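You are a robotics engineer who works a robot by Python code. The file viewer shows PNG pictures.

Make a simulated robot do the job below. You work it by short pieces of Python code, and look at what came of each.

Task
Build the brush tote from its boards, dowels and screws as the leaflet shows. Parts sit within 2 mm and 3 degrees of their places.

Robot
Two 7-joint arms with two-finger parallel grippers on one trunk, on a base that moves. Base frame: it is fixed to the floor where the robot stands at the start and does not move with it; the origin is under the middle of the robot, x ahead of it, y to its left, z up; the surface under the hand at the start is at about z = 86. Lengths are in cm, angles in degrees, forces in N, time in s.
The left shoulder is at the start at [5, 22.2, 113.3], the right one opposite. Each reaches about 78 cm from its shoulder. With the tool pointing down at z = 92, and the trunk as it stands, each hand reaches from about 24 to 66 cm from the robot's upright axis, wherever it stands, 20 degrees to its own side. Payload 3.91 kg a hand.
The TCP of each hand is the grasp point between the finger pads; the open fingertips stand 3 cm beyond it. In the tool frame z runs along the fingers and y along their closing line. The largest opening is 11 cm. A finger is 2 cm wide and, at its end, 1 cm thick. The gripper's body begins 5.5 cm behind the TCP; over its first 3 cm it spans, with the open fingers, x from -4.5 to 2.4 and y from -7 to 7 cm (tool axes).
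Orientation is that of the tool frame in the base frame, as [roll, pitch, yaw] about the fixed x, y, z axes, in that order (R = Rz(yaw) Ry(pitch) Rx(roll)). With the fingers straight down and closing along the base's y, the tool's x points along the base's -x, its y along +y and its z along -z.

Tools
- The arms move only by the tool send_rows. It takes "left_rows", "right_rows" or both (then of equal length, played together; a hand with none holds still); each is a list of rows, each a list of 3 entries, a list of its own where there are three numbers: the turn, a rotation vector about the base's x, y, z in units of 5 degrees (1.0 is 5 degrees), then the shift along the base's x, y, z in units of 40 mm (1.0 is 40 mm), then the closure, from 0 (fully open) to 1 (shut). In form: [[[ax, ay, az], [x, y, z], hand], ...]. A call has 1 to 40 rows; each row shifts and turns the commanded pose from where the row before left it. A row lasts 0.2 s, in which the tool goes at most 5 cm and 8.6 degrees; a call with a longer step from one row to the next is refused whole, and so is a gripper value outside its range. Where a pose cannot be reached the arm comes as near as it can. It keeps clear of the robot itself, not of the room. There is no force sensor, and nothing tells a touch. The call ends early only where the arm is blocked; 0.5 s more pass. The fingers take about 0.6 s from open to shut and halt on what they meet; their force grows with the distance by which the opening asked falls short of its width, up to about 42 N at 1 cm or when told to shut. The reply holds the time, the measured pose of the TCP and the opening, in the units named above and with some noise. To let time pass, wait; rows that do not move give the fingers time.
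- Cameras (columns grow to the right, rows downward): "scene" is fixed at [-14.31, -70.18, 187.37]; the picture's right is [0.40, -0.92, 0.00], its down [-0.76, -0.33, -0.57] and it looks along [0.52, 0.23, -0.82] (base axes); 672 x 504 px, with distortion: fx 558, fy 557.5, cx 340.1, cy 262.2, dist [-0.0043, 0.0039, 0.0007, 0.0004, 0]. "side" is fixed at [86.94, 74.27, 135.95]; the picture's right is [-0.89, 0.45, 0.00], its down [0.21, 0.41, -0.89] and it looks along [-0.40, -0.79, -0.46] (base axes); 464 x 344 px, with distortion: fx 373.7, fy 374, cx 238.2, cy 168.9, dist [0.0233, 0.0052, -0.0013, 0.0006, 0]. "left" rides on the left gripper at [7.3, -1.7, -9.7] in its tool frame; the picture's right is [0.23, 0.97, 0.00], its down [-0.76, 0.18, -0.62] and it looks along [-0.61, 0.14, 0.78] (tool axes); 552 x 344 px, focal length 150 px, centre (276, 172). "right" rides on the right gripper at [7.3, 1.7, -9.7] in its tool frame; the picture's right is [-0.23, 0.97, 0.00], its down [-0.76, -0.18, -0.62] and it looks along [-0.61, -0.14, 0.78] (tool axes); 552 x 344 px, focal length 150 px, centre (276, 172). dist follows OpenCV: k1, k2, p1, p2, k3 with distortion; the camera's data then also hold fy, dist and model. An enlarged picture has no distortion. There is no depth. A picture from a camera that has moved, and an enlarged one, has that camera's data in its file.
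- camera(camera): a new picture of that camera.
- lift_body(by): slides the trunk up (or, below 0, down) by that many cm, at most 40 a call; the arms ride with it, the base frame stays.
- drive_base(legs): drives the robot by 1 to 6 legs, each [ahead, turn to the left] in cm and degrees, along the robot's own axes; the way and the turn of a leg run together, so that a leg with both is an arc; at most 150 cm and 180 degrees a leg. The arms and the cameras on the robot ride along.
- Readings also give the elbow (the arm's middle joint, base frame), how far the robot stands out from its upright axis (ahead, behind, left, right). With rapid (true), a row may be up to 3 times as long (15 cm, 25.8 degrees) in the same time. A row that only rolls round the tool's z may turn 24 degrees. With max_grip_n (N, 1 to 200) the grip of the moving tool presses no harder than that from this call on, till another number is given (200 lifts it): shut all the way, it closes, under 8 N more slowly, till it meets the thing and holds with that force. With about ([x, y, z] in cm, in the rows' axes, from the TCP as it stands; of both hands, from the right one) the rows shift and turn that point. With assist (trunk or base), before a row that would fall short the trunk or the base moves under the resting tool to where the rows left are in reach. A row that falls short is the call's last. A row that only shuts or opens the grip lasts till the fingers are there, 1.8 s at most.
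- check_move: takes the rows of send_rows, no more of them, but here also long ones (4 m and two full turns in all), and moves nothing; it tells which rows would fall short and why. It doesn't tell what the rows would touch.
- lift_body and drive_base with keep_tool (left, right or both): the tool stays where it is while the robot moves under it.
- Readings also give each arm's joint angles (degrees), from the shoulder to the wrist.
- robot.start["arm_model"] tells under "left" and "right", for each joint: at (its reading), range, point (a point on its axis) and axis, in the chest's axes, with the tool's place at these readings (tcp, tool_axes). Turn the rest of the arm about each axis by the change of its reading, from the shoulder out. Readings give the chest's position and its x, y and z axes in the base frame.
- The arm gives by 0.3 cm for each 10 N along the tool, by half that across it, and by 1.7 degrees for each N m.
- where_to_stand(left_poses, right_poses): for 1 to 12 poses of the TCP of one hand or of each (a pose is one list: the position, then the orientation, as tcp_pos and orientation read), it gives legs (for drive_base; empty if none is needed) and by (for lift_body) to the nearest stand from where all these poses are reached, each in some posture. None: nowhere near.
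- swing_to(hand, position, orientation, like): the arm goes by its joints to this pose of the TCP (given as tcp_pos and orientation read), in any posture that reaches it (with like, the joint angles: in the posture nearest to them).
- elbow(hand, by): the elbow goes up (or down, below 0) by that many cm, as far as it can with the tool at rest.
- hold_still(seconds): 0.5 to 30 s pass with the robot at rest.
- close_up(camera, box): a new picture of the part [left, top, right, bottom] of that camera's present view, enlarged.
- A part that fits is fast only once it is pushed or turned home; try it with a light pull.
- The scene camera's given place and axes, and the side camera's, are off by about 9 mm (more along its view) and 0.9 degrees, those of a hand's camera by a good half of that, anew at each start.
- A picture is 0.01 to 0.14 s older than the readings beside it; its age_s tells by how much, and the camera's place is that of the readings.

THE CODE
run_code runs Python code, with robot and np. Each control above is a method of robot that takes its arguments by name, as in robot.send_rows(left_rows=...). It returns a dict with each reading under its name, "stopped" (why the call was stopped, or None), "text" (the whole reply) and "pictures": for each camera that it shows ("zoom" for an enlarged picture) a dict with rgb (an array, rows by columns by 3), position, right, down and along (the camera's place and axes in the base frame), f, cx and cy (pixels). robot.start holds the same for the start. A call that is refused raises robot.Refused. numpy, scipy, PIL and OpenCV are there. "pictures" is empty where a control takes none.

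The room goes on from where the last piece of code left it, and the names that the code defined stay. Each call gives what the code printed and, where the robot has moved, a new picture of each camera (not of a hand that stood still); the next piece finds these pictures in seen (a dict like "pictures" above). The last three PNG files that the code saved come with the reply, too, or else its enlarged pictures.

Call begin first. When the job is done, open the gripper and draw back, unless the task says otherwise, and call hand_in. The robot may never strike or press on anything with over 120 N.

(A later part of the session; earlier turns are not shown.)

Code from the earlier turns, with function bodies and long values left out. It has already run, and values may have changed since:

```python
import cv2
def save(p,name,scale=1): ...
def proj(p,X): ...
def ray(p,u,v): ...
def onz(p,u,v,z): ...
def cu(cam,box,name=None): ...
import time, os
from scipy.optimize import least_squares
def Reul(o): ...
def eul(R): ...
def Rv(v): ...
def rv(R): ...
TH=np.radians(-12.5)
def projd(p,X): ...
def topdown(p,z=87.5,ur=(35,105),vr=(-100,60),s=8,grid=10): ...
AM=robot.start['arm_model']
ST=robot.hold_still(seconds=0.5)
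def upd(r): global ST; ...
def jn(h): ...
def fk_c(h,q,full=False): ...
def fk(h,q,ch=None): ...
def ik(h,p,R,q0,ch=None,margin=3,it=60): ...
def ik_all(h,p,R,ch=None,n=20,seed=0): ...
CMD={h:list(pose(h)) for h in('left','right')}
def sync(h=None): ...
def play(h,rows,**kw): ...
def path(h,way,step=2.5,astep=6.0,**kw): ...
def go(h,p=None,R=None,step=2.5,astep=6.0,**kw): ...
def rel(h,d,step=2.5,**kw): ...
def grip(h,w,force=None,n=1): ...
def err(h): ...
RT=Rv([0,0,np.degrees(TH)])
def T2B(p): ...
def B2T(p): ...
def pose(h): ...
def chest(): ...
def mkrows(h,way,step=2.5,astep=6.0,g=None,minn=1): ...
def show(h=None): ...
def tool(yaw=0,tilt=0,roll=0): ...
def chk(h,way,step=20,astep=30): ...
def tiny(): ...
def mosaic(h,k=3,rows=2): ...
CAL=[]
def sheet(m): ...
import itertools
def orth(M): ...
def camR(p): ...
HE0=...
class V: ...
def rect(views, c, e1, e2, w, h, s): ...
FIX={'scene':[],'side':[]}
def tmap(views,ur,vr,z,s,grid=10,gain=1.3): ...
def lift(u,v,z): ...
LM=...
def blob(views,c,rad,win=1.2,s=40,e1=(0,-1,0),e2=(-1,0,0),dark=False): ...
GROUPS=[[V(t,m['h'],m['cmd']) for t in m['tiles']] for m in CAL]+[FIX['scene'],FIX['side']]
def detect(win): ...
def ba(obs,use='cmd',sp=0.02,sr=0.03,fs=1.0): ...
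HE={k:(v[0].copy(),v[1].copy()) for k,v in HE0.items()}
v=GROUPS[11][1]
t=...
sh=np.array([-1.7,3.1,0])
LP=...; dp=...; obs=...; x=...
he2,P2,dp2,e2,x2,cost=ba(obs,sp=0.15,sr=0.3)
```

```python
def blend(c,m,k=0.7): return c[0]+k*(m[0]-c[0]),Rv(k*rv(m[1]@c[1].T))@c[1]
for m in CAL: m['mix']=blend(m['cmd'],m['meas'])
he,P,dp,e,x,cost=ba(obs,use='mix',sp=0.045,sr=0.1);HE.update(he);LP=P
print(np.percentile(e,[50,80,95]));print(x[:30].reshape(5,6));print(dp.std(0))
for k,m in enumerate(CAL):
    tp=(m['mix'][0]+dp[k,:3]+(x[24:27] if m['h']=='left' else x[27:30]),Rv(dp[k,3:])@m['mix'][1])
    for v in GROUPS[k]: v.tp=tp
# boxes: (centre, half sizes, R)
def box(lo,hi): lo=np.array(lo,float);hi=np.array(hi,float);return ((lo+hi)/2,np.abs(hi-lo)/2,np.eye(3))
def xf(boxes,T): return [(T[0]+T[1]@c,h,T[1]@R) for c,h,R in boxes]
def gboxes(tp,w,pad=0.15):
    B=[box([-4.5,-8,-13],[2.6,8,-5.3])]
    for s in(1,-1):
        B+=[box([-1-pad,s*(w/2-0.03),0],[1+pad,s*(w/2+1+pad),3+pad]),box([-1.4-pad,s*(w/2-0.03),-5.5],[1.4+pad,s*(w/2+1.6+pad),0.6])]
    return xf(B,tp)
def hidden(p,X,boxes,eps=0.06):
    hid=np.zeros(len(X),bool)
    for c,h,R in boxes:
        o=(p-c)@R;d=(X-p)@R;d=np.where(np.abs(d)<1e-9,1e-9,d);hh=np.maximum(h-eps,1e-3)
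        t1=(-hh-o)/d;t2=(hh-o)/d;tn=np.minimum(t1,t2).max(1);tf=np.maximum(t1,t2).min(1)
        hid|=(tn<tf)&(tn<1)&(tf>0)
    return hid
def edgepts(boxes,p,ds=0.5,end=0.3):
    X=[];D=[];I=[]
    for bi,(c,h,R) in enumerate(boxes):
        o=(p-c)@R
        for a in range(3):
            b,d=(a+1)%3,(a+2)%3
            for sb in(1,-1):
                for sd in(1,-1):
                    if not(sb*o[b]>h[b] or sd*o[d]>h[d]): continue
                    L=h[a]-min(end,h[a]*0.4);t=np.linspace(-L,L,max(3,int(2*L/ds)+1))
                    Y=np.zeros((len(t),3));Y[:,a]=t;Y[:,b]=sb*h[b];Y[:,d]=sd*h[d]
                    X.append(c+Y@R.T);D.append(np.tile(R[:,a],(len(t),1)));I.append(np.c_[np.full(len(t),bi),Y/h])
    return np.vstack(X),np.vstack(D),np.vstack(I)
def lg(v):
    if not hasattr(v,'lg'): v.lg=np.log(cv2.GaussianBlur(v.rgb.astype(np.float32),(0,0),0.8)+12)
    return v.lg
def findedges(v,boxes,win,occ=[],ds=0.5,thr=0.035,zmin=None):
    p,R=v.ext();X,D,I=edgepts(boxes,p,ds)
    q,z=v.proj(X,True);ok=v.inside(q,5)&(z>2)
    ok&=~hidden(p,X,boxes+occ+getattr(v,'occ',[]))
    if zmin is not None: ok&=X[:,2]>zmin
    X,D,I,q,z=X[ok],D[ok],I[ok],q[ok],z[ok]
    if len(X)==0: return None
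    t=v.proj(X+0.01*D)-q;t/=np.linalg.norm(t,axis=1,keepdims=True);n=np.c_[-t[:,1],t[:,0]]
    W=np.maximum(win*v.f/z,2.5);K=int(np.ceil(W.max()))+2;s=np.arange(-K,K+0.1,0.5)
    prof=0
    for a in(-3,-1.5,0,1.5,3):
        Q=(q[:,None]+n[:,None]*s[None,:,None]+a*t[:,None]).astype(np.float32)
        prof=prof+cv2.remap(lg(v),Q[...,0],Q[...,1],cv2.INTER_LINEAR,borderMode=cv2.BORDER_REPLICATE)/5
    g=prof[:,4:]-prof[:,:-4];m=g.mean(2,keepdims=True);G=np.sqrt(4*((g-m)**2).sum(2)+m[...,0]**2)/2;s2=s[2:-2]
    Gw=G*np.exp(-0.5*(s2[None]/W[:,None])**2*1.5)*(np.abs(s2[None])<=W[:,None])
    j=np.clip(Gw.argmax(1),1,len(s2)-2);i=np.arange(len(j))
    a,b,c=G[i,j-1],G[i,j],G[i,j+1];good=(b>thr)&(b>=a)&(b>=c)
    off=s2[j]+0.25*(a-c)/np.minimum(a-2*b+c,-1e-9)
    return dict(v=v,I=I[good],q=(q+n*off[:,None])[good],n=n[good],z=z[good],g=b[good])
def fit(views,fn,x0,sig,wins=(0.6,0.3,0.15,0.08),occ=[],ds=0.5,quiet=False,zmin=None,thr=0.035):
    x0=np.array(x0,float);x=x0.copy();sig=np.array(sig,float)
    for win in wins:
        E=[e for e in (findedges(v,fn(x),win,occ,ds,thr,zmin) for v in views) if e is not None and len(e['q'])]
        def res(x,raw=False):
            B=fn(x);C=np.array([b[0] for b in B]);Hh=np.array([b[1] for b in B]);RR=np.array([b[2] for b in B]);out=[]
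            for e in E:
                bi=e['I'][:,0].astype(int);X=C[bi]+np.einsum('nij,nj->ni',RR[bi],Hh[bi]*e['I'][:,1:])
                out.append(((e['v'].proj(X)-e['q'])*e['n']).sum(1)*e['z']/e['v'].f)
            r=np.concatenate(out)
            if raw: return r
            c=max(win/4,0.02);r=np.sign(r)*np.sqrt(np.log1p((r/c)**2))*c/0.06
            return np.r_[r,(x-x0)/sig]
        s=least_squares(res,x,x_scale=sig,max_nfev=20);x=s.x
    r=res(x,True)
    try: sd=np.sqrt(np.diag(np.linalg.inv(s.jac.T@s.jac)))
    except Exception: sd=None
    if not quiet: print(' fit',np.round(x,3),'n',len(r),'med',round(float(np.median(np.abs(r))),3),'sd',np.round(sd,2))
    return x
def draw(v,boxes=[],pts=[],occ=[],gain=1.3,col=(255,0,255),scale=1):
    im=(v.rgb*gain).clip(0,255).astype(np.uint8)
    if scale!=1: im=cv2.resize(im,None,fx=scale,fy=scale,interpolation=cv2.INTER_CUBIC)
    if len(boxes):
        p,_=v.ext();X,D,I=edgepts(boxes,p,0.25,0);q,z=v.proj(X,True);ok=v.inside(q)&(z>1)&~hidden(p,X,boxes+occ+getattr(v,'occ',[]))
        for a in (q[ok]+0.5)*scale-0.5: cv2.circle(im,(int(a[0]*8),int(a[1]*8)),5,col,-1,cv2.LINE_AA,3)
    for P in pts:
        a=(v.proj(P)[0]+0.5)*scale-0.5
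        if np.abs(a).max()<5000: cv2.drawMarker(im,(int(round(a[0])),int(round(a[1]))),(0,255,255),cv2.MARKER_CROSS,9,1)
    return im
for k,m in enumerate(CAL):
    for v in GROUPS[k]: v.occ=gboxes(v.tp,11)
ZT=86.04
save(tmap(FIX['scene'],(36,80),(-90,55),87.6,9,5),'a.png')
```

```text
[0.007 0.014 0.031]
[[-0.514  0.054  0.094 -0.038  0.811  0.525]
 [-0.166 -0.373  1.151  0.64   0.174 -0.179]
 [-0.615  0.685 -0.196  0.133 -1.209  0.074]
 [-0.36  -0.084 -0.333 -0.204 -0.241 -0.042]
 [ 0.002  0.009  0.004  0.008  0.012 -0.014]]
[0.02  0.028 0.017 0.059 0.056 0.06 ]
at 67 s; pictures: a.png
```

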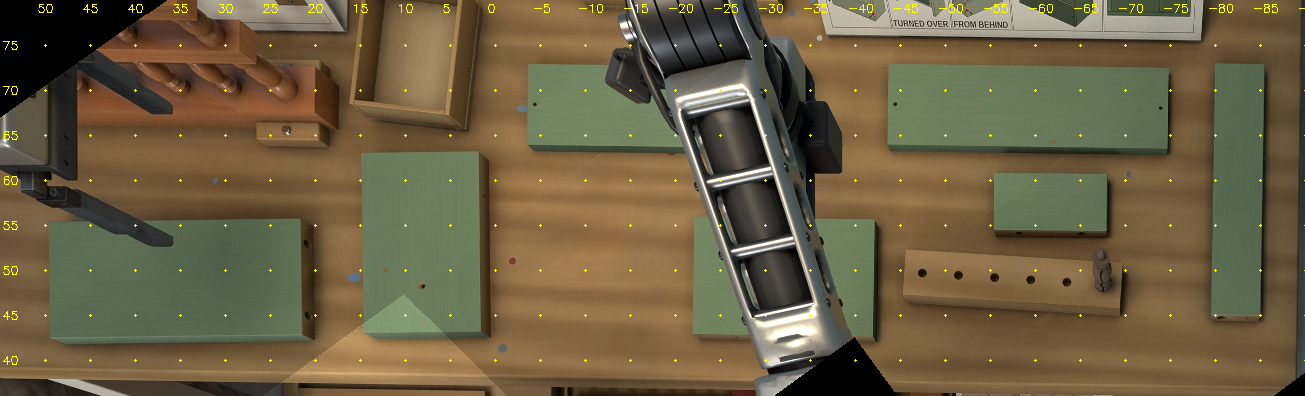

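```python
ALLV=[v for G in GROUPS for v in G]
def flat(x): return [(np.array([x[0],x[1],ZT+x[5]/2]),np.array(x[3:6])/2,Rv([0,0,x[2]]))]
G0=dict(base=[49.1,35.5,0.3,13,28,1.6],endA=[53.1,8.3,0.3,20,13,1.6],endB=[49.2,-32.1,-0.7,13,20,1.6],side1=[68.4,-19,-0.9,9,31.2,1.2],side2=[68.4,-59.2,-0.9,9,31.2,1.2],div=[57.6,-61.7,-0.5,6.4,12.6,1.6],rail=[59,-82.4,-0.8,28,5.5,1.6])
BD={}
for k,g in G0.items():
    vs=[v for v in ALLV if v.inside(v.proj([g[0],g[1],87])[0],-250) and (v.tp is None or np.linalg.norm(v.ext()[0]-[g[0],g[1],87])<55)]
    print(k,len(vs),end='');BD[k]=fit(vs,flat,g,[1,1,3,1,1,0.3],ds=1.0,zmin=ZT+0.2)
def edge(x): return [(np.array([x[0]+10,-17,ZT-2]),np.array([10,72,2]),Rv([0,0,x[1]]))]
save(tmap([v for v in GROUPS[2]],(34,64),(-70,-20),ZT,20,1),'a.png')
save(tmap(FIX['scene'],(34,64),(-5,55),ZT,20,1),'b.png')
```

```text
base 30 fit [49.054 35.51   0.779 13.012 28.021  1.55 ] n 362 med 0.008 sd [0.   0.01 0.03 0.01 0.02 0.01]
endA 54 fit [53.082  8.203  0.73  20.053 13.054  1.573] n 650 med 0.009 sd [0.   0.   0.03 0.01 0.01 0.01]
endB 57 fit [ 49.269 -32.076  -0.875  13.038  20.055   1.576] n 810 med 0.008 sd [0.   0.01 0.03 0.01 0.01 0.01]
side1 80 fit [ 68.45  -18.981  -0.88    9.04   31.272   1.16 ] n 1265 med 0.006 sd [0.   0.   0.02 0.01 0.01 0.01]
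side2 58 fit [ 68.477 -59.181  -0.837   9.05   31.301   1.166] n 1000 med 0.007 sd [0.   0.01 0.02 0.01 0.01 0.01]
div 57 fit [ 57.59  -61.717  -0.537   6.389  12.631   1.522] n 439 med 0.008 sd [0.   0.01 0.06 0.01 0.02 0.01]
rail 9 fit [ 58.972 -82.505  -0.947  27.984   5.608   1.512] n 163 med 0.004 sd [0.02 0.01 0.05 0.04 0.01 0.01]
at 67 s; pictures: a.png, b.png
```

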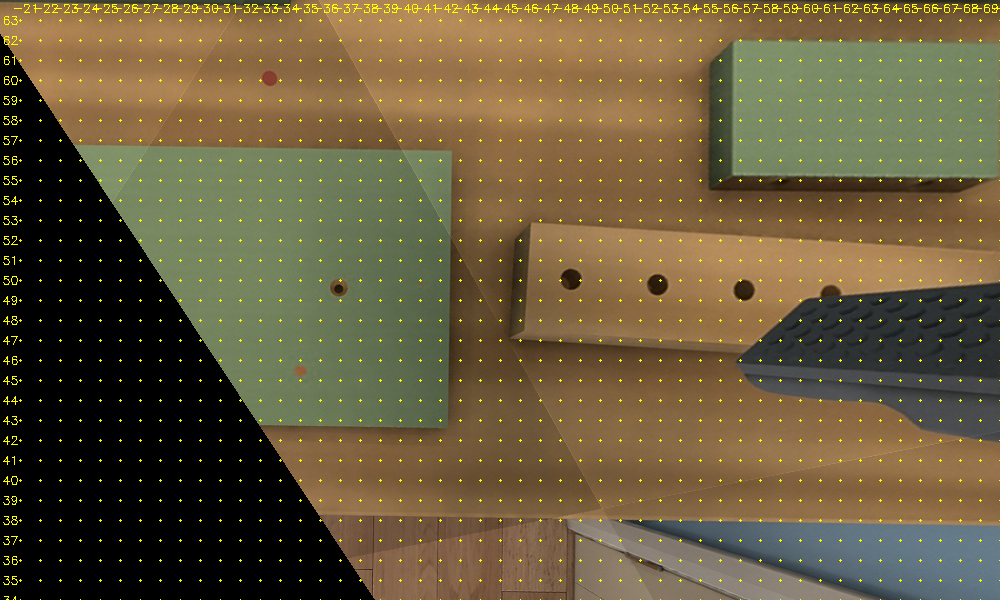

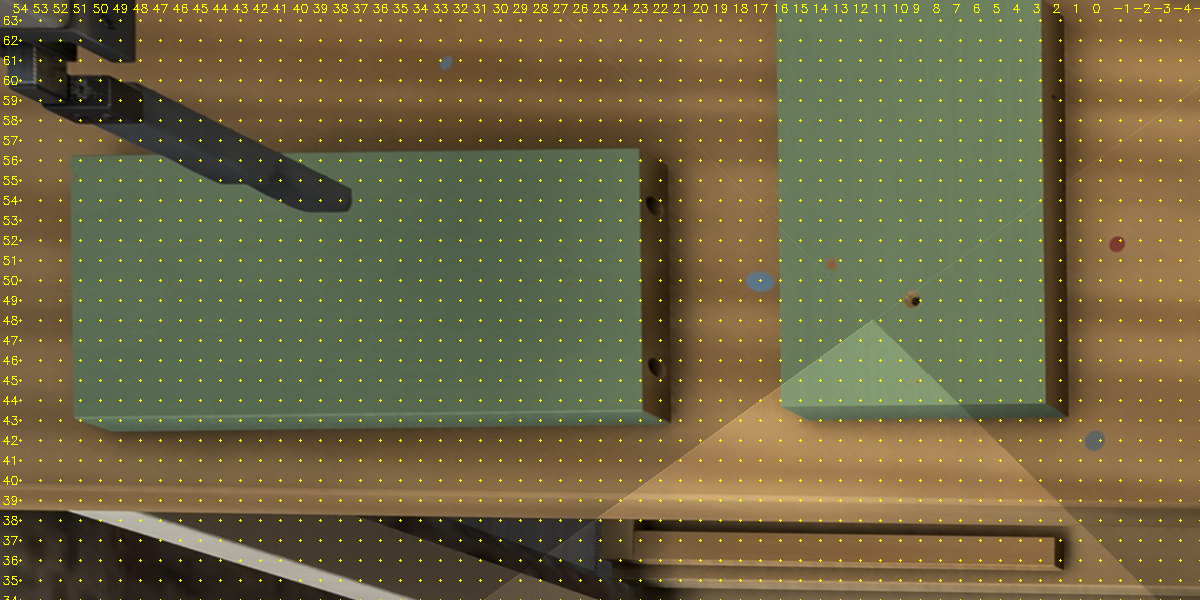

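```python
ZT=86.02
print(chk('left',[([25,35,110],tool(0,0,-90)),([5,52,110],tool(40,0,-90))]),chk('right',[([28,-45,110],tool(0,0,90)),([22,-52,110],tool(-50,0,90))]))
path('left',[([25,35,110],tool(0,0,-90)),([5,52,110],tool(40,0,-90))])
path('right',[([28,-45,110],tool(0,0,90)),([22,-52,110],tool(-50,0,90))])
show();print(ST['stands out'])
cu('side',[270,80,464,344],'a.png')
```

```text
left hand would fall short: row 3, 4 (row 3: joint 6 at its end (1 is at the shoulder); short by 5.1 cm and 8.0 degrees; another posture of the arm reaches the last pose; with assist the robot looks for a place from which the rows are in reach) every row is in reach
left [ 18.93  39.89 109.96] err [ 13.93 -12.11  -0.04] [ -0.   -0.1 -28.4] w 10.99 q [127  87 -93 127 -66 115 -46]
right [ 21.97 -52.02 109.86] err [-0.03 -0.02 -0.14] [-0.  -0.1 -0.1] w 11.0 q [ 64 143 -58 110 -65  96 -53]
[34.2, 29.3, 58.1, 62.3]
at 74 s; pictures: scene, right, left, side, a.png
```

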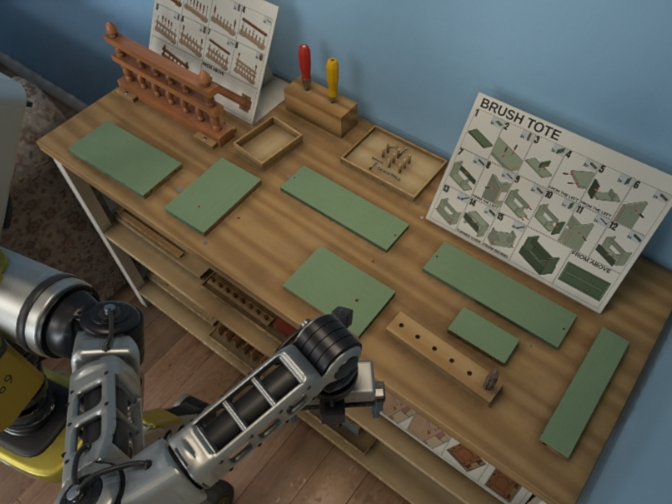

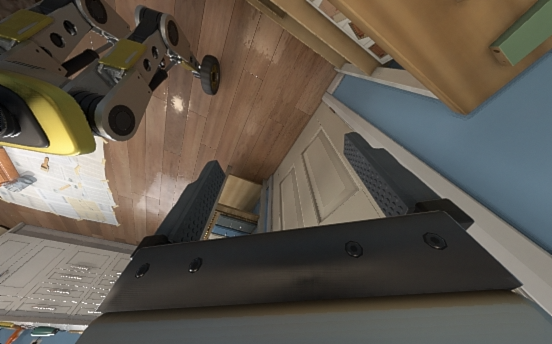

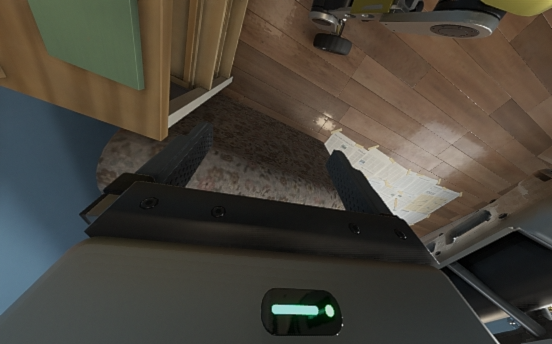

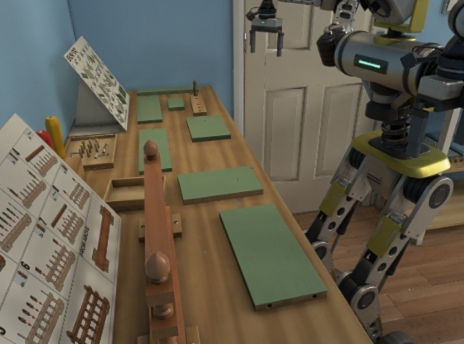

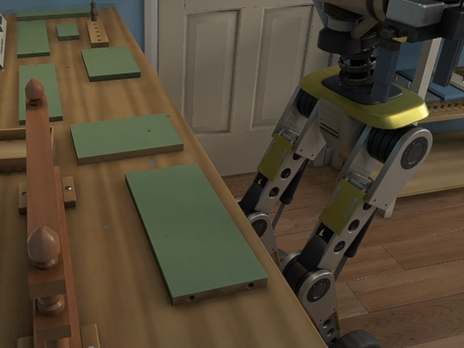

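```python
sync('left')
def path(h,way,step=2.5,astep=6.0,check=True,tol=0.6,**kw):
    if check:
        t=chk(h,way,10,20)
        if 'every row' not in t: raise RuntimeError(t)
    rows,p,R=mkrows(h,way,step,astep)
    r=play(h,rows,**kw)
    old=CMD[h];CMD[h]=[p,R];e=err(h)
    if r['stopped'] or np.linalg.norm(e[0])>max(tol,0) or np.linalg.norm(e[1])>3*tol+1:
        print('\n'.join(l for l in r['text'].split('\n') if ':' not in l[:32] or 'stop' in l));print(e);sync(h);raise RuntimeError('stopped or off')
    return r
go('left',[15,46,100],tool(12,10,-90))
show();print(ST['stands out'])
print(ST['text'])
```

```text
left [ 15.11  45.94 100.08] err [ 0.11 -0.06  0.08] [ 0.2 -0.1  0.1] w 10.99 q [118 114 -98 136 -89 101 -69]
right [ 22.   -51.99 109.87] err [ 0.    0.01 -0.13] [-0.  -0.1 -0. ] w 11.0 q [ 64 143 -58 110 -66  97 -53]
[31.7, 29.3, 56.1, 62.3]
t: 75.6
left_tcp_pos: [24.7, 41.58, 100.08]
left_orientation: [-169.9, 0.2, -90.4]
left_grip_width: 10.99
left_joint angles: [117.6, 114.5, -97.9, 135.5, -89.2, 100.9, -68.9]
left_elbow: [-3.99, 50.04, 108.55]
right_tcp_pos: [10.23, -55.52, 109.87]
right_orientation: [179.9, -0.1, 27.5]
right_grip_width: 11.0
right_joint angles: [64.0, 142.6, -57.9, 109.9, -65.5, 96.7, -52.8]
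right_elbow: [-15.09, -41.64, 124.92]
left joints allow a turn about the tool's z of: [100.0, -240.0]
trunk travel left (down, up): [-38.1, 10.2]
robot x, y, heading: [-0.0, 0.05, 0.0]
stands out: [31.7, 29.3, 56.1, 62.3]
chest position: [-0.05, -0.05, 113.87]
chest axes: [[1.0, 0.0, -0.0002], [0.0, 1.0, 0.0], [0.0002, 0.0, 1.0]]
at 76 s; pictures: scene, left, side
```

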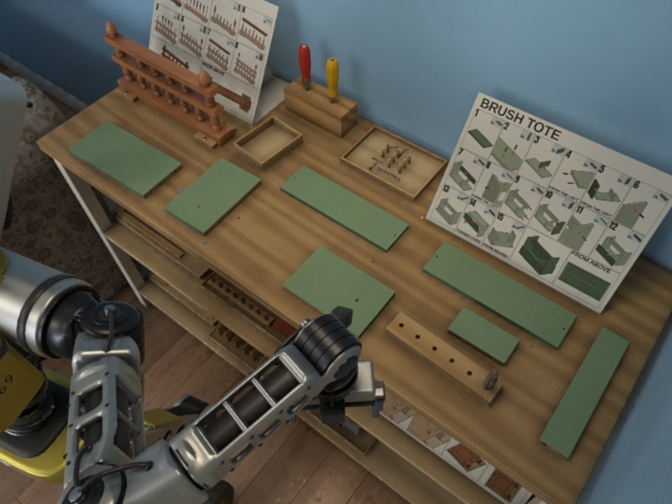

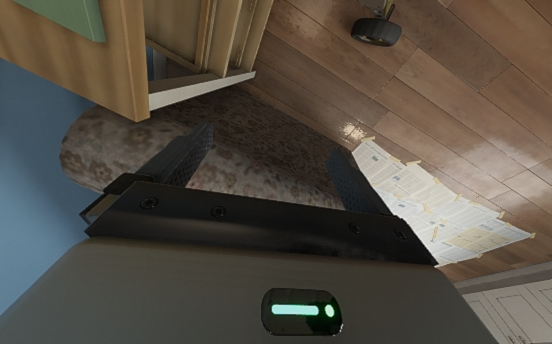

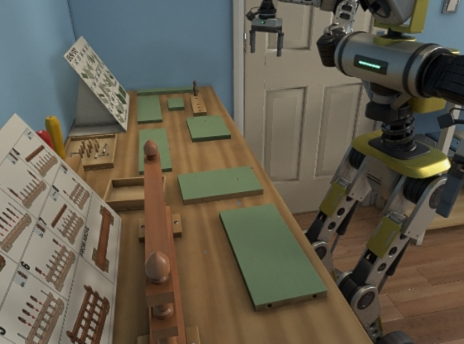

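```python
go('left',[0,56,102],tool(60,15,-90))
show();print(ST['stands out'])
def snap(cam,box=None,n=1):
    if cam in('left','right'):
        tp=est(cam)
    else: tp=None
    if box is None: z=robot.camera(camera=cam)['pictures'][cam]
    else: z=cu(cam,box)
    v=V(z,cam,tp)
    v.occ=gboxes(est('left'),ST['left_grip_width'])+gboxes(est('right'),ST['right_grip_width'])
    return v
def est(h): return blend(CMD[h],pose(h))
vl=snap('left');vr=snap('right')
save(np.vstack([draw(vl),draw(vr)]),'a.png',1.5)
```

```text
left [  0.08  56.02 102.03] err [0.08 0.02 0.03] [-0.2 -0.1  0.4] w 10.99 q [104 141 -78 127 -95 100 -59]
right [ 21.98 -51.98 109.87] err [-0.02  0.02 -0.13] [-0.1 -0.1 -0.1] w 11.0 q [ 64 143 -58 110 -66  97 -53]
[29.3, 29.3, 60.6, 62.3]
at 78 s; pictures: scene, left, side, a.png
```

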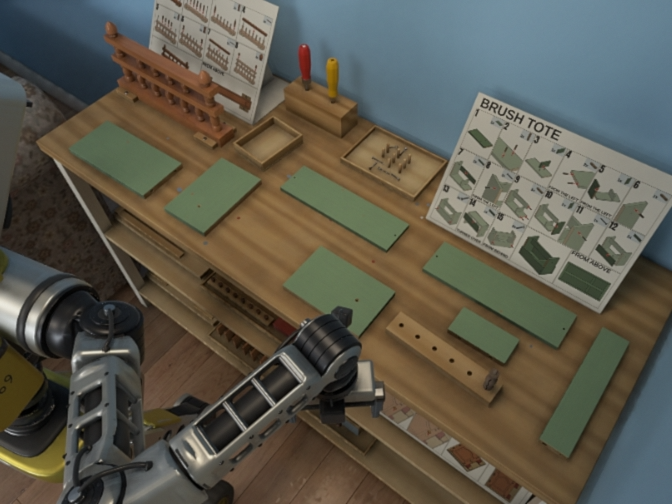

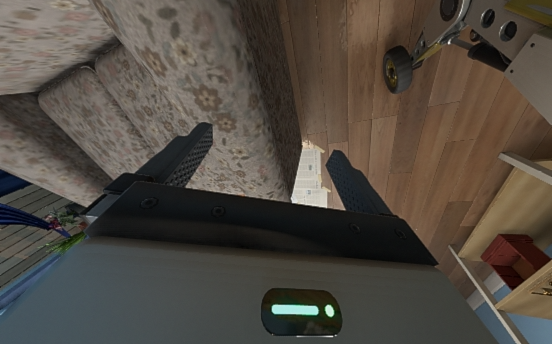

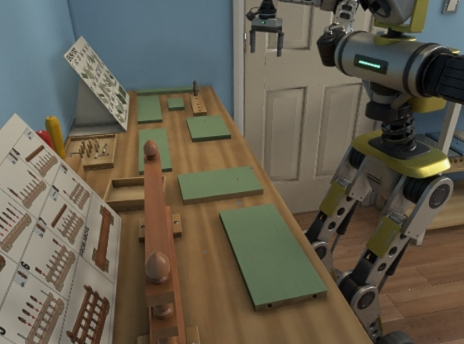

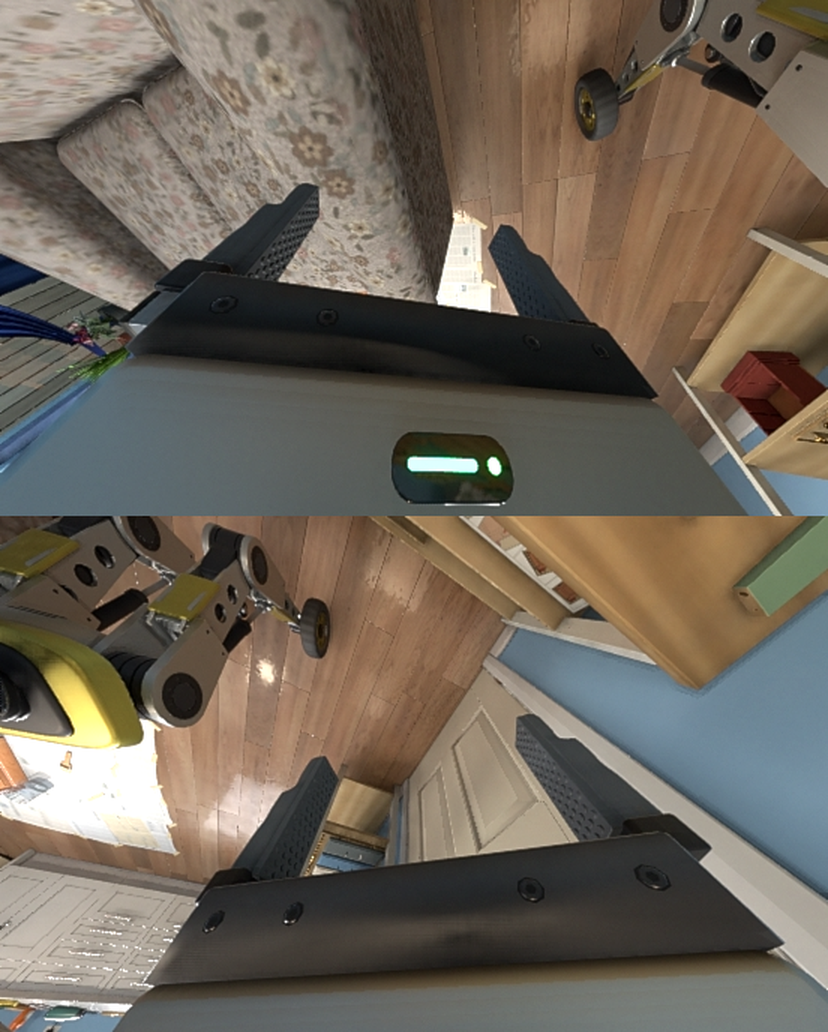

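```python
def tb(x): return [(np.array([x[0]+10,0,ZT-x[2]/2])@Rv([0,0,x[1]]).T,np.array([10,48,x[2]/2]),Rv([0,0,x[1]]))]
xe=fit([v for v in ALLV if v.cam!='side'],tb,[38.85,-0.83,2.5],[0.5,0.5,1],ds=1.5,wins=(0.5,0.25,0.12))
path('left',[([15,46,104],tool(12,10,-90)),([25,38,108],tool(0,0,-90)),([45,32,110],tool(0,0,-60)),([50,35,105],tool(0,0,0))])
path('right',[([28,-45,110],tool(0,0,90)),([42,-35,108],tool(0,0,90))])
show()
FV={'left':[],'right':[]}
for h in FV:
    for w in (11,5,1.0):
        ww=grip(h,w);upd(robot.hold_still(seconds=0.5));ww=ST[h+'_grip_width'];print(h,w,ww)
        b=[130,100,400,220] if w==11 else [200,100,338,186]
        FV[h].append((V(cu(h,b),h,(np.zeros(3),np.eye(3))),ww))
def fing(w): return [box([-1,s*w/2,0.3],[1,s*(w/2+1),3]) for s in(1,-1)]
save(np.vstack([np.hstack([draw(v,fing(w),gain=1.8) for v,w in FV[h][1:]]) for h in FV]),'a.png')
```

```text
fit [38.791 -0.825  3.151] n 265 med 0.021 sd [0.   0.01 0.04]
left [ 50.2   34.9  104.88] err [ 0.2  -0.1  -0.12] [-0.  -0.   0.3] w 10.99 q [ 101   31  -88   60  -86  101 -162]
right [ 41.77 -34.84 107.95] err [-0.23  0.16 -0.05] [-0.1 -0.2 -0.2] w 11.0 q [  8 110   3 108 -68  95 -59]
left 11 10.99
left 5 4.97
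left 1.0 0.91
right 11 11.0
right 5 5.0
right 1.0 1.01
at 95 s; pictures: scene, right, left, side, a.png
```

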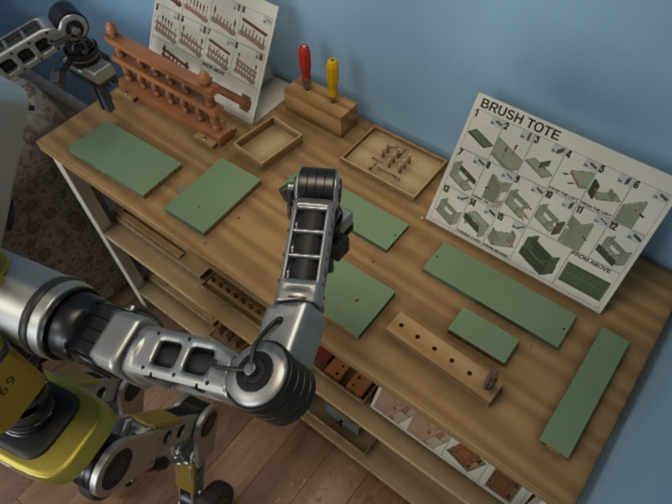

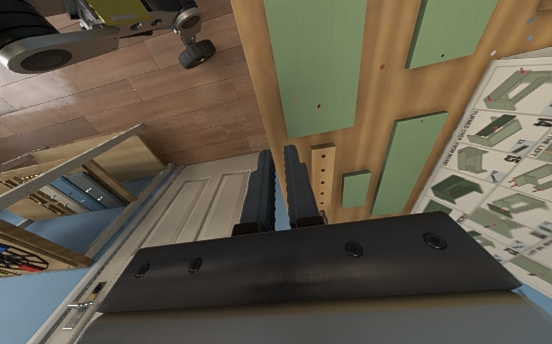

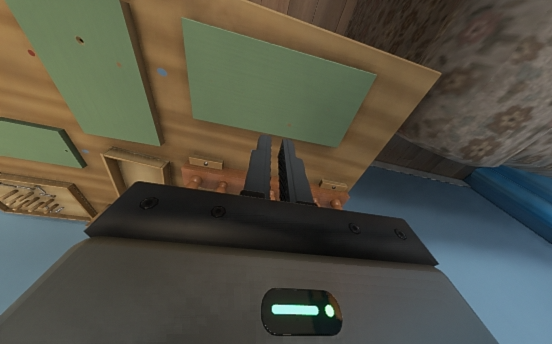

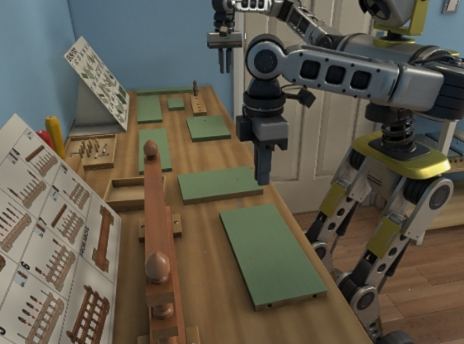

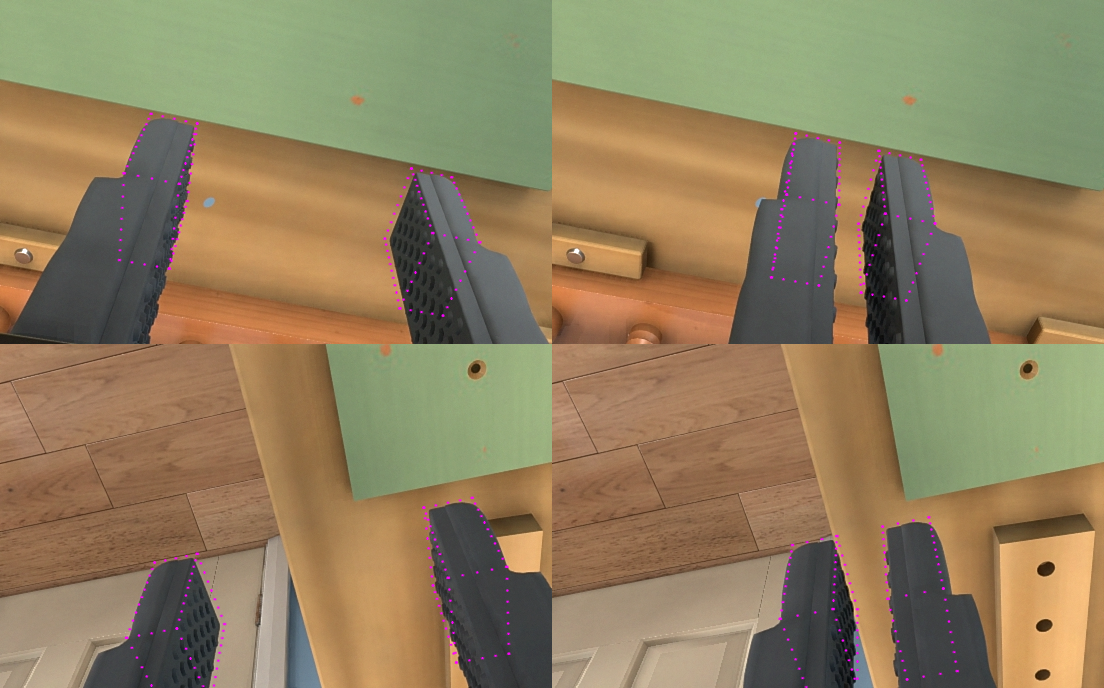

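```python
def UE(v): return 38.79+0.0144*v
Y0=-0.83
grip('left',11);grip('right',11)
go('left',[57.2,35.5,95],tool(0,0,0))
go('left',[57.2,35.5,ZT+3.45],step=1.5);show('left')
go('left',[48.3,35.5,ZT+3.45],tool(Y0,0,0),step=0.6);show('left')
rel('left',[0.6,0,0]);rel('left',[0,0,10])
v1=snap('left');v2=snap('scene',[50,110,190,215])
x=fit([v1,v2],flat,[40.8,35.5,Y0,13,28,1.58],[1,1,3,.01,.01,.01],ds=1)
save(draw(v2,flat(x)),'a.png')
```

```text
Traceback (most recent call last):
  File "code25", line 5, in <module>
    go('left',[57.2,35.5,95],tool(0,0,0))
    ~~^^^^^^^^^^^^^^^^^^^^^^^^^^^^^^^^^^^
  File "code8", line 68, in go
    def go(h,p=None,R=None,step=2.5,astep=6.0,**kw): return path(h,[(p,R)],step,astep,**kw)
                                                            ~~~~^^^^^^^^^^^^^^^^^^^^^^^^^^^
  File "code22", line 6, in path
    if 'every row' not in t: raise RuntimeError(t)
                             ^^^^^^^^^^^^^^^^^^^^^
RuntimeError: left hand would fall short: row 2 (row 2: joint 7 at its end (1 is at the shoulder); short by 3.8 cm and 0.0 degrees; another posture of the arm reaches the last pose; with assist the robot looks for a place from which the rows are in reach)
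at 97 s; pictures: scene, right, left, side
```

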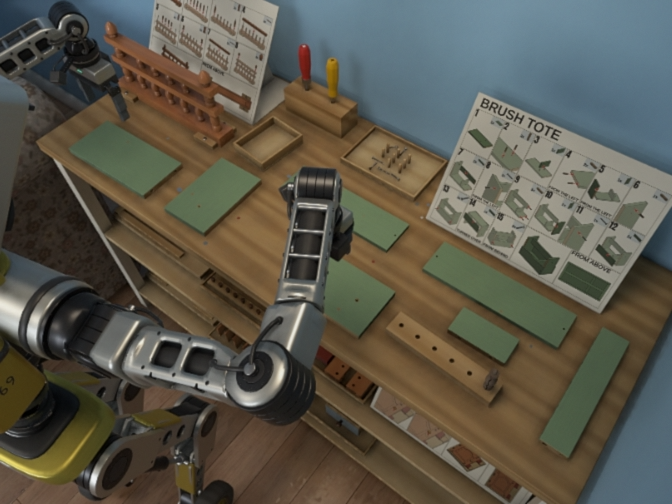

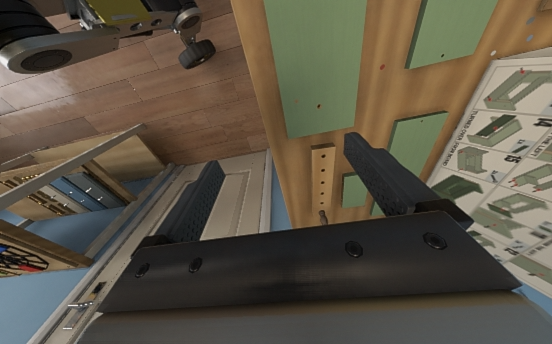

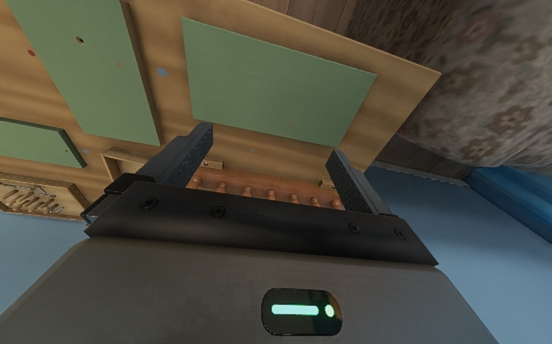

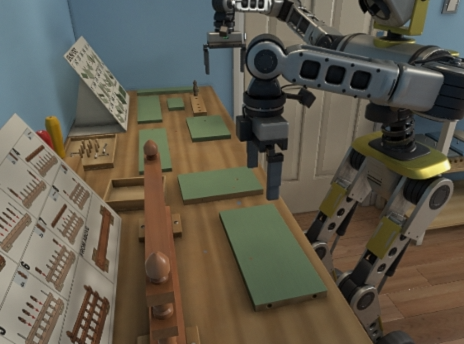

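```python
def RotA(a,t):
    a=np.array(a,float);a=a/np.linalg.norm(a);K=np.array([[0,-a[2],a[1]],[a[2],0,-a[0]],[-a[1],a[0],0]]);t=np.atleast_1d(t)[:,None,None]
    return np.eye(3)+np.sin(t)*K+(1-np.cos(t))*(K@K)
def sub1(a,p,q):
    pp=p-(p@a)[...,None]*a;qq=q-(q@a)[...,None]*a
    return np.arctan2(np.cross(pp,qq)@a,(pp*qq).sum(-1))
def dec3(R,a1,a2,a3,sg):
    t=R@a3;C=(a1@a2)*(a2@a3);A=a1@a3-C;B=a1@np.cross(a2,a3)
    t2=np.arctan2(B,A)+sg*np.arccos(np.clip((t@a1-C)/np.hypot(A,B),-1,1))
    R2=RotA(a2,t2);t1=sub1(a1,R2@a3,t);R3=np.swapaxes(RotA(a1,t1)@R2,1,2)@R
    return np.c_[t1,t2,sub1(a3,np.tile(a2,(len(t),1)),R3@a2)]
PSI=np.radians(np.arange(0,360,6.));KC={}
for h in AM:
    m=AM[h];A=np.array(m['axis']);A/=np.linalg.norm(A,axis=1,keepdims=True);P=np.array(m['point']);q4=np.linspace(2,144,200)
    W4=RotA(A[3],np.radians(q4-m['at'][3]))@(P[5]-P[3])+P[3];d=np.linalg.norm(W4-P[1],axis=1);k=d.argmax()
    KC[h]=(A,P,q4[k:][::-1],d[k:][::-1],np.array(m['tool_axes']).T,np.array(m['range']),np.array(m['at']))
def aik(h,p,R,ch=None):
    A,P,q4,dd,Rt0,rg,at=KC[h];c,Rc=ch or chest();pc=Rc.T@(np.array(p,float)-c);Rr=Rc.T@R@orth(Rt0).T
    W=pc+Rr@(P[5]-np.array(AM[h]['tcp']));w=W-P[1];d=np.linalg.norm(w)
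    if d>dd[-1] or d<dd[0]: return None
    t4=np.radians(np.interp(d,dd,q4)-at[3]);R4=RotA(A[3],t4)[0];w4=R4@(P[5]-P[3])+P[3]-P[1]
    def fr(x,y): x=x/np.linalg.norm(x);y=y-(y@x)*x;y/=np.linalg.norm(y);return np.c_[x,y,np.cross(x,y)]
    Rs=RotA(w,PSI*(1 if h=='left' else -1))@fr(w,np.array([0.01,0,-1.]))@fr(w4,P[3]-P[1]).T
    Rw=np.swapaxes(Rs@R4,1,2)@Rr;Q=[]
    for s1 in(1,-1):
        for s2 in(1,-1):
            Q.append(np.degrees(np.c_[dec3(Rs,*A[:3],s1),np.full(len(PSI),t4),dec3(Rw,*A[4:],s2)])+at)
    Q=np.array(Q);mid=rg.mean(1);Q=(Q-mid+180)%360-180+mid
    M=np.minimum(Q-rg[:,0],rg[:,1]-Q).min(2)
    E=(Rs@(P[3]-P[1])+P[1])@Rc.T+c
    return Q,M,E
def stand(u,v,hd,z=113.3): return np.array([u,v,z],float),Rv([0,0,hd])
def dense(way,step=6,astep=15):
    out=[way[0]]
    for (p0,Ra),(p1,Rb) in zip(way,way[1:]):
        d=np.array(p1,float)-p0;w=rv(Rb@Ra.T);n=max(1,int(np.ceil(max(np.linalg.norm(d)/step,np.linalg.norm(w)/astep))))
        out+=[(p0+d*k/n,Rv(w*k/n)@Ra) for k in range(1,n+1)]
    return out
def plan(h,way,ch=None,efun=None,dn=True):
    # best worst-case joint margin along a way, and the start posture for it
    c,Rc=ch or chest();best=None
    for p,R in (dense(way) if dn else way)[::-1]:
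        r=aik(h,p,R,(c,Rc))
        if r is None: return -99,None,None
        Q,M,E=r;Ec=(E-c)@Rc
        M=np.minimum(M,np.where(E[:,0]>32,(E[:,2]-95)*3,99))
        M=np.minimum(M,np.maximum((Ec[:,1]*(1 if h=='left' else -1)-21)*3,(Ec[:,0]-24)*3))
        if efun: M=np.minimum(M,efun(E))
        if best is not None:
            nb=np.full(M.shape,-99.)
            for k in(-2,-1,0,1,2):
                okk=np.abs(np.roll(Qn,k,1)-Q).max(2)<60;nb=np.maximum(nb,np.where(okk,np.roll(best,k,1),-99))
            M=np.minimum(M,nb)
        best=M;Qn=Q
    b,k=np.unravel_index((best+0.01*r[1]).argmax(),best.shape);return round(float(best[b,k]),1),np.round(Q[b,k]),np.round(E[k])
def base():
    x,y,a=ST['robot x, y, heading'];p=RT.T@np.array([x,y,0]);return p[0],p[1],a-np.degrees(TH)
NF={'left':3,'right':3}
def resync():
    sync();NF['left']=NF['right']=0
def wrap(a): return (a+180)%360-180
def drive(u,v,hd,**kw):
    u0,v0,h0=base();d=np.hypot(u-u0,v-v0);legs=[]
    if d>0.7:
        a=np.degrees(np.arctan2(v-v0,u-u0))
        if abs(wrap(a-h0))+abs(wrap(hd-a))>abs(wrap(a+180-h0))+abs(wrap(hd-a-180)): a+=180;d=-d
        legs=[[0,float(wrap(a-h0))],[float(d),0]];h0=a
    legs.append([0,float(wrap(hd-h0))]);legs=[l for l in legs if abs(l[0])+abs(l[1])>0.3]
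    r=upd(robot.drive_base(legs=legs,**kw));resync();print('base',np.round(base(),1),legs);return r
def swing(h,p,R,like=None):
    kw={} if like is None else dict(like=[float(x) for x in like])
    r=upd(robot.swing_to(hand=h,position=[float(x) for x in RT@np.array(p,float)],orientation=[float(x) for x in eul(RT@R)],**kw))
    CMD[h]=[np.array(p,float),R];NF[h]=2;e=err(h)
    if np.linalg.norm(e[0])>0.6: print('swing off',e);sync(h)
    return r
def body(z,**kw):
    r=upd(robot.lift_body(by=float(z-chest()[0][2]),**kw));resync();print('chest',chest()[0],ST['stands out']);return r
_path=path
def path(h,way,step=2.5,astep=6.0,free=True,**kw):
    r=_path(h,way,step,astep,**kw)
    if free and NF[h]<6:
        NF[h]+=1;k=1/(NF[h]+1.5);e=err(h);CMD[h]=[CMD[h][0]+k*e[0],Rv(k*e[1])@CMD[h][1]]
    return r
Q,M,E=aik('left',*pose('left'));i=np.unravel_index(np.abs(Q-jn('left')).max(2).argmin(),M.shape);print(Q[i],jn('left'))
wpull=[([57.2,35.5,95],tool()),([57.2,35.5,89.5],tool()),([48.3,35.5,89.5],tool())]
wflip=[([28,35.5,86.8],tool(0,90,-90)),([36,35.5,86.8],tool(0,90,-90)),([34,35.5,104],tool(0,90,-90)),([34,35.5,104],tool(0,90,-180)),([34,35.5,104],tool(0,90,-270)),([36,35.5,86.8],tool(0,90,-270)),([28,35.5,86.8],tool(0,90,-270))]
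t0=time.time()
for s in[(0,0,12.5),(4,8,20),(4,12,0),(4,12,35),(0,12,30),(-6,8,20),(-10,8,20)]:
    for z in(113,103): print(s,z,plan('left',wpull,stand(*s,z)),plan('left',wflip,stand(*s,z)))
print(time.time()-t0,base())
```

```text
[ 101.646   30.607  -90.281   59.967  -84.094   99.901 -162.361] [ 100.6   30.8  -87.9   60.4  -85.7  101.  -162.1]
(0, 0, 12.5) 113 (-99, None, None) (-99, None, None)
(0, 0, 12.5) 103 (-99, None, None) (-99, None, None)
(4, 8, 20) 113 (27.4, array([  95.,    4., -102.,   40.,  102.,  -87.,   15.]), array([ 29.,  41., 115.])) (-99, None, None)
(4, 8, 20) 103 (22.4, array([ 109.,   -1., -116.,   32.,  122.,  -93.,    9.]), array([ 29.,  38., 112.])) (-99, None, None)
(4, 12, 0) 113 (34.1, array([ 105.,   37., -113.,   77.,  105.,  -80.,   36.]), array([ 33.,  51., 119.])) (-99, None, None)
(4, 12, 0) 103 (27.3, array([ 120.,   34., -120.,   73.,  117.,  -86.,   32.]), array([ 32.,  49., 115.])) (-99, None, None)
(4, 12, 35) 113 (-99, None, None) (-99, None, None)
(4, 12, 35) 103 (-99, None, None) (-99, None, None)
(0, 12, 30) 113 (-99, None, None) (3.6, array([-23.,  21., -28., 125., 140.,   7., -44.]), array([-20.,  38.,  86.]))
(0, 12, 30) 103 (-99, None, None) (-99, None, None)
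(-6, 8, 20) 113 (-99, None, None) (8.8, array([  58.,   53., -117.,  122.,  -61.,  -70., -149.]), array([ -2.,  57., 102.]))
(-6, 8, 20) 103 (-99, None, None) (5.3, array([  55.,   63.,  -97.,  138.,  -46.,  -61., -166.]), array([-6., 59., 94.]))
(-10, 8, 20) 113 (-99, None, None) (17.0, array([  63.,   48., -117.,  116.,  -56.,  -68., -147.]), array([ -3.,  57., 103.]))
(-10, 8, 20) 103 (-99, None, None) (12.4, array([  80.,   54., -119.,  132.,  -41.,  -67., -156.]), array([-4., 59., 99.]))
0.5708487033843994 (np.float64(-0.010821980696905145), np.float64(0.048814800355996675), np.float64(12.5))
at 97 s; pictures: none, as the robot has not moved
```

```python
def scan(jobs,us,vs,hs,zs,top=6,ok=None):
    out=[]
    for s in itertools.product(us,vs,hs,zs):
        if ok and not ok(*s): continue
        ms=[]
        for j in jobs:
            m=plan(j[0],j[1],stand(*s),j[2] if len(j)>2 else None);ms.append(m)
            if m[0]<0: break
        out.append((min(m[0] for m in ms),s,ms))
    out.sort(key=lambda x:-x[0])
    for o in out[:top]: print(o[0],o[1],[(m[0],None if m[1] is None else m[1].astype(int).tolist()) for m in o[2]])
    return out
t0=time.time()
o=scan([('left',wflip)],[-25,-15,-5],[-5,5,15],[0,20,40],[95,104,113])
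print(time.time()-t0)
o=scan([('left',wflip),('left',wpull)],[-5,0,5],[-5,5,15],[-20,0,20],[104,113,122])
```

```text
34.0 (-25, -5, 20, 113) [(34.0, [60, 42, -94, 76, -72, -34, -121])]
30.3 (-5, -5, 40, 113) [(30.3, [21, 40, -49, 99, -116, -7, -112])]
30.2 (-15, -5, 40, 104) [(30.2, [75, 36, -102, 92, -57, -28, -134])]
28.1 (-5, -5, 40, 104) [(28.1, [70, 54, -101, 112, -60, -30, -138])]
27.6 (-15, -5, 40, 95) [(27.6, [97, 36, -115, 100, -40, -30, -134])]
27.5 (-25, -5, 0, 113) [(27.5, [54, 71, -97, 93, -66, -49, -121])]
5.176109313964844
12.1 (0, -5, 0, 122) [(12.1, [-51, 58, -13, 102, -111, -57, -110]), (34.0, [88, 40, -108, 43, 104, -76, 2])]
5.3 (-5, -5, -20, 113) [(5.3, [11, 95, -112, 117, -77, -106, -109]), (30.5, [102, 19, 108, 53, -112, -80, -48])]
4.1 (5, -5, 20, 113) [(4.1, [-39, 77, -18, 121, -100, -46, -118]), (21.9, [92, 11, -96, 26, 96, -90, -5])]
3.4 (5, 5, 20, 122) [(3.4, [-32, 43, -27, 110, -126, -34, -120]), (27.7, [82, 8, -92, 41, 87, -82, 13])]
1.6 (-5, -5, -20, 104) [(1.6, [24, -4, 120, 132, -102, 109, -154]), (29.0, [118, 22, 116, 48, 47, 84, 139])]
1.5 (-5, 5, -20, 122) [(1.5, [-58, 9, 15, 110, -147, -36, -99]), (38.8, [86, 63, -101, 64, 95, -76, 20])]
at 97 s; pictures: none, as the robot has not moved
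```

```python
def rb(p):
    u,v,hd=base();return np.array([u,v,0])+Rv([0,0,hd])@np.array(p,float)
def park(h,z=112,roll=None):
    s=1 if h=='left' else -1
    go(h,rb([36,s*24,z]),tool(base()[2],0,-s*90 if roll is None else roll))
park('left');park('right');show()
drive(5,12,3);show()
print(chk('left',wpull),plan('left',wpull))
```

```text
left [ 30.24  31.16 111.91] err [ 0.24 -0.09 -0.08] [ 0.1 -0.1  0. ] w 10.95 q [116  58 -86 113 -66 108 -31]
right [ 40.24 -15.5  111.87] err [-0.08  0.08 -0.11] [-0.   0.1 -0.2] w 11.01 q [-18 137  35 113 -46  81 -48]
base [ 4.8 11.7  3.2] [[0, 54.752959691748], [12.95913440776139, 0], [0, -64.252959691748]]
left [ 39.82  37.87 111.91] err [0. 0. 0.] [0. 0. 0.] w 10.95 q [116  58 -86 112 -66 108 -30]
right [ 42.02  -9.99 111.97] err [0. 0. 0.] [0. 0. 0.] w 11.01 q [-18 137  35 113 -46  81 -48]
every row is in reach (35.2, array([ 104.,   34., -112.,   76.,  105.,  -79.,   36.]), array([ 33.,  51., 119.]))
at 110 s; pictures: scene, right, left, side
```

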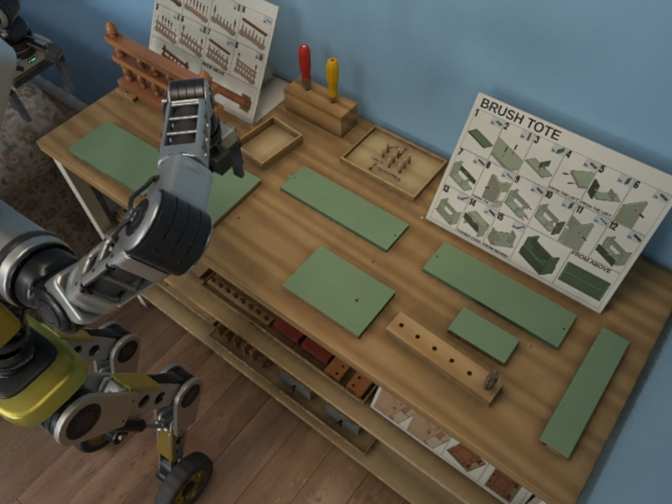

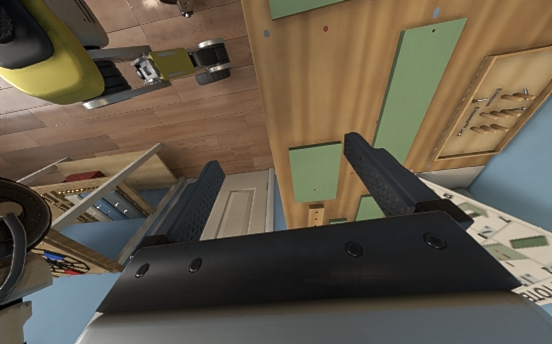

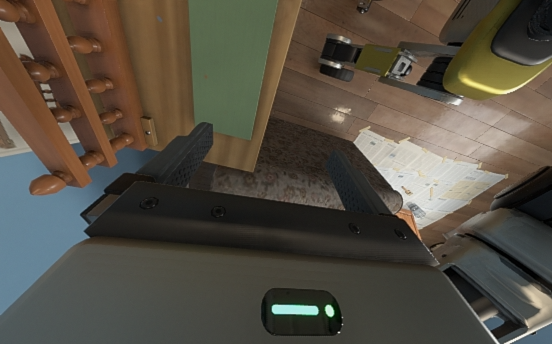

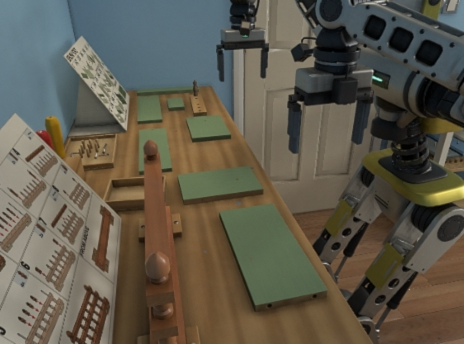

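```python
def aim(cam,P,k=3,rad=None):
    # enlarged picture centred on point P
    v=V(dict(rgb=np.zeros((1,1,3)),f=1,cx=0,cy=0),cam,est(cam) if cam in CMD else None)
    p=robot.start['pictures'][cam];v.f=p['f'];v.fy=p.get('fy',p['f']);v.cx=p['cx'];v.cy=p['cy'];v.dist=p.get('dist');H,W=p['rgb'].shape[:2]
    q=v.proj(P)[0];w,h=W/k,H/k
    x0=np.clip(q[0]-w/2,0,W-w);y0=np.clip(q[1]-h/2,0,H-h)
    return snap(cam,[x0,y0,min(x0+w,W),min(y0+h,H)])
go('left',[52,35.5,100],tool(0,0,0))
v1=aim('left',[49,35.5,87],2)
x=fit([v1],flat,BD['base'],[1,1,3,.01,.01,.01],ds=1);print(BD['base'])
assert np.abs(x-BD['base'])[:2].max()<0.3
go('left',[57.2,35.5,95],tool(0,0,0))
go('left',[57.2,35.5,ZT+3.45],step=1.5);show('left')
go('left',[48.3,35.5,ZT+3.45],tool(Y0,0,0),step=0.6,free=False);show('left')
rel('left',[0.6,0,0]);rel('left',[0,0,12])
v1=aim('left',[41,35.5,87],2);v2=aim('side',[41,35.5,87],2.5)
x=fit([v1,v2],flat,[40.8,35.5,Y0,13,28,1.58],[1,1,3,.01,.01,.01],ds=1)
save(draw(v2,flat(x)),'a.png')
```

```text
fit [49.073 35.586  0.879 13.008 28.021  1.548] n 62 med 0.008 sd [0.01 0.01 0.08 0.01 0.01 0.01]
[49.054 35.51   0.779 13.012 28.021  1.55 ]
left [57.27 35.29 89.57] err [ 0.05 -0.16  0.08] [ 0.   0.1 -0.2] w 10.95 q [  87   35  -94   76  -91   84 -143]
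left [48.25 35.49 89.48] err [-0.05 -0.01  0.01] [-0.1 -0.1 -0.2] w 10.95 q [  86   49  -94  102  -94   84 -130]
 fit [40.731 35.54  -0.664 13.003 28.002  1.581] n 135 med 0.015 sd [0.01 0.02 0.06 0.01 0.01 0.01]
at 121 s; pictures: scene, left, side, a.png
```

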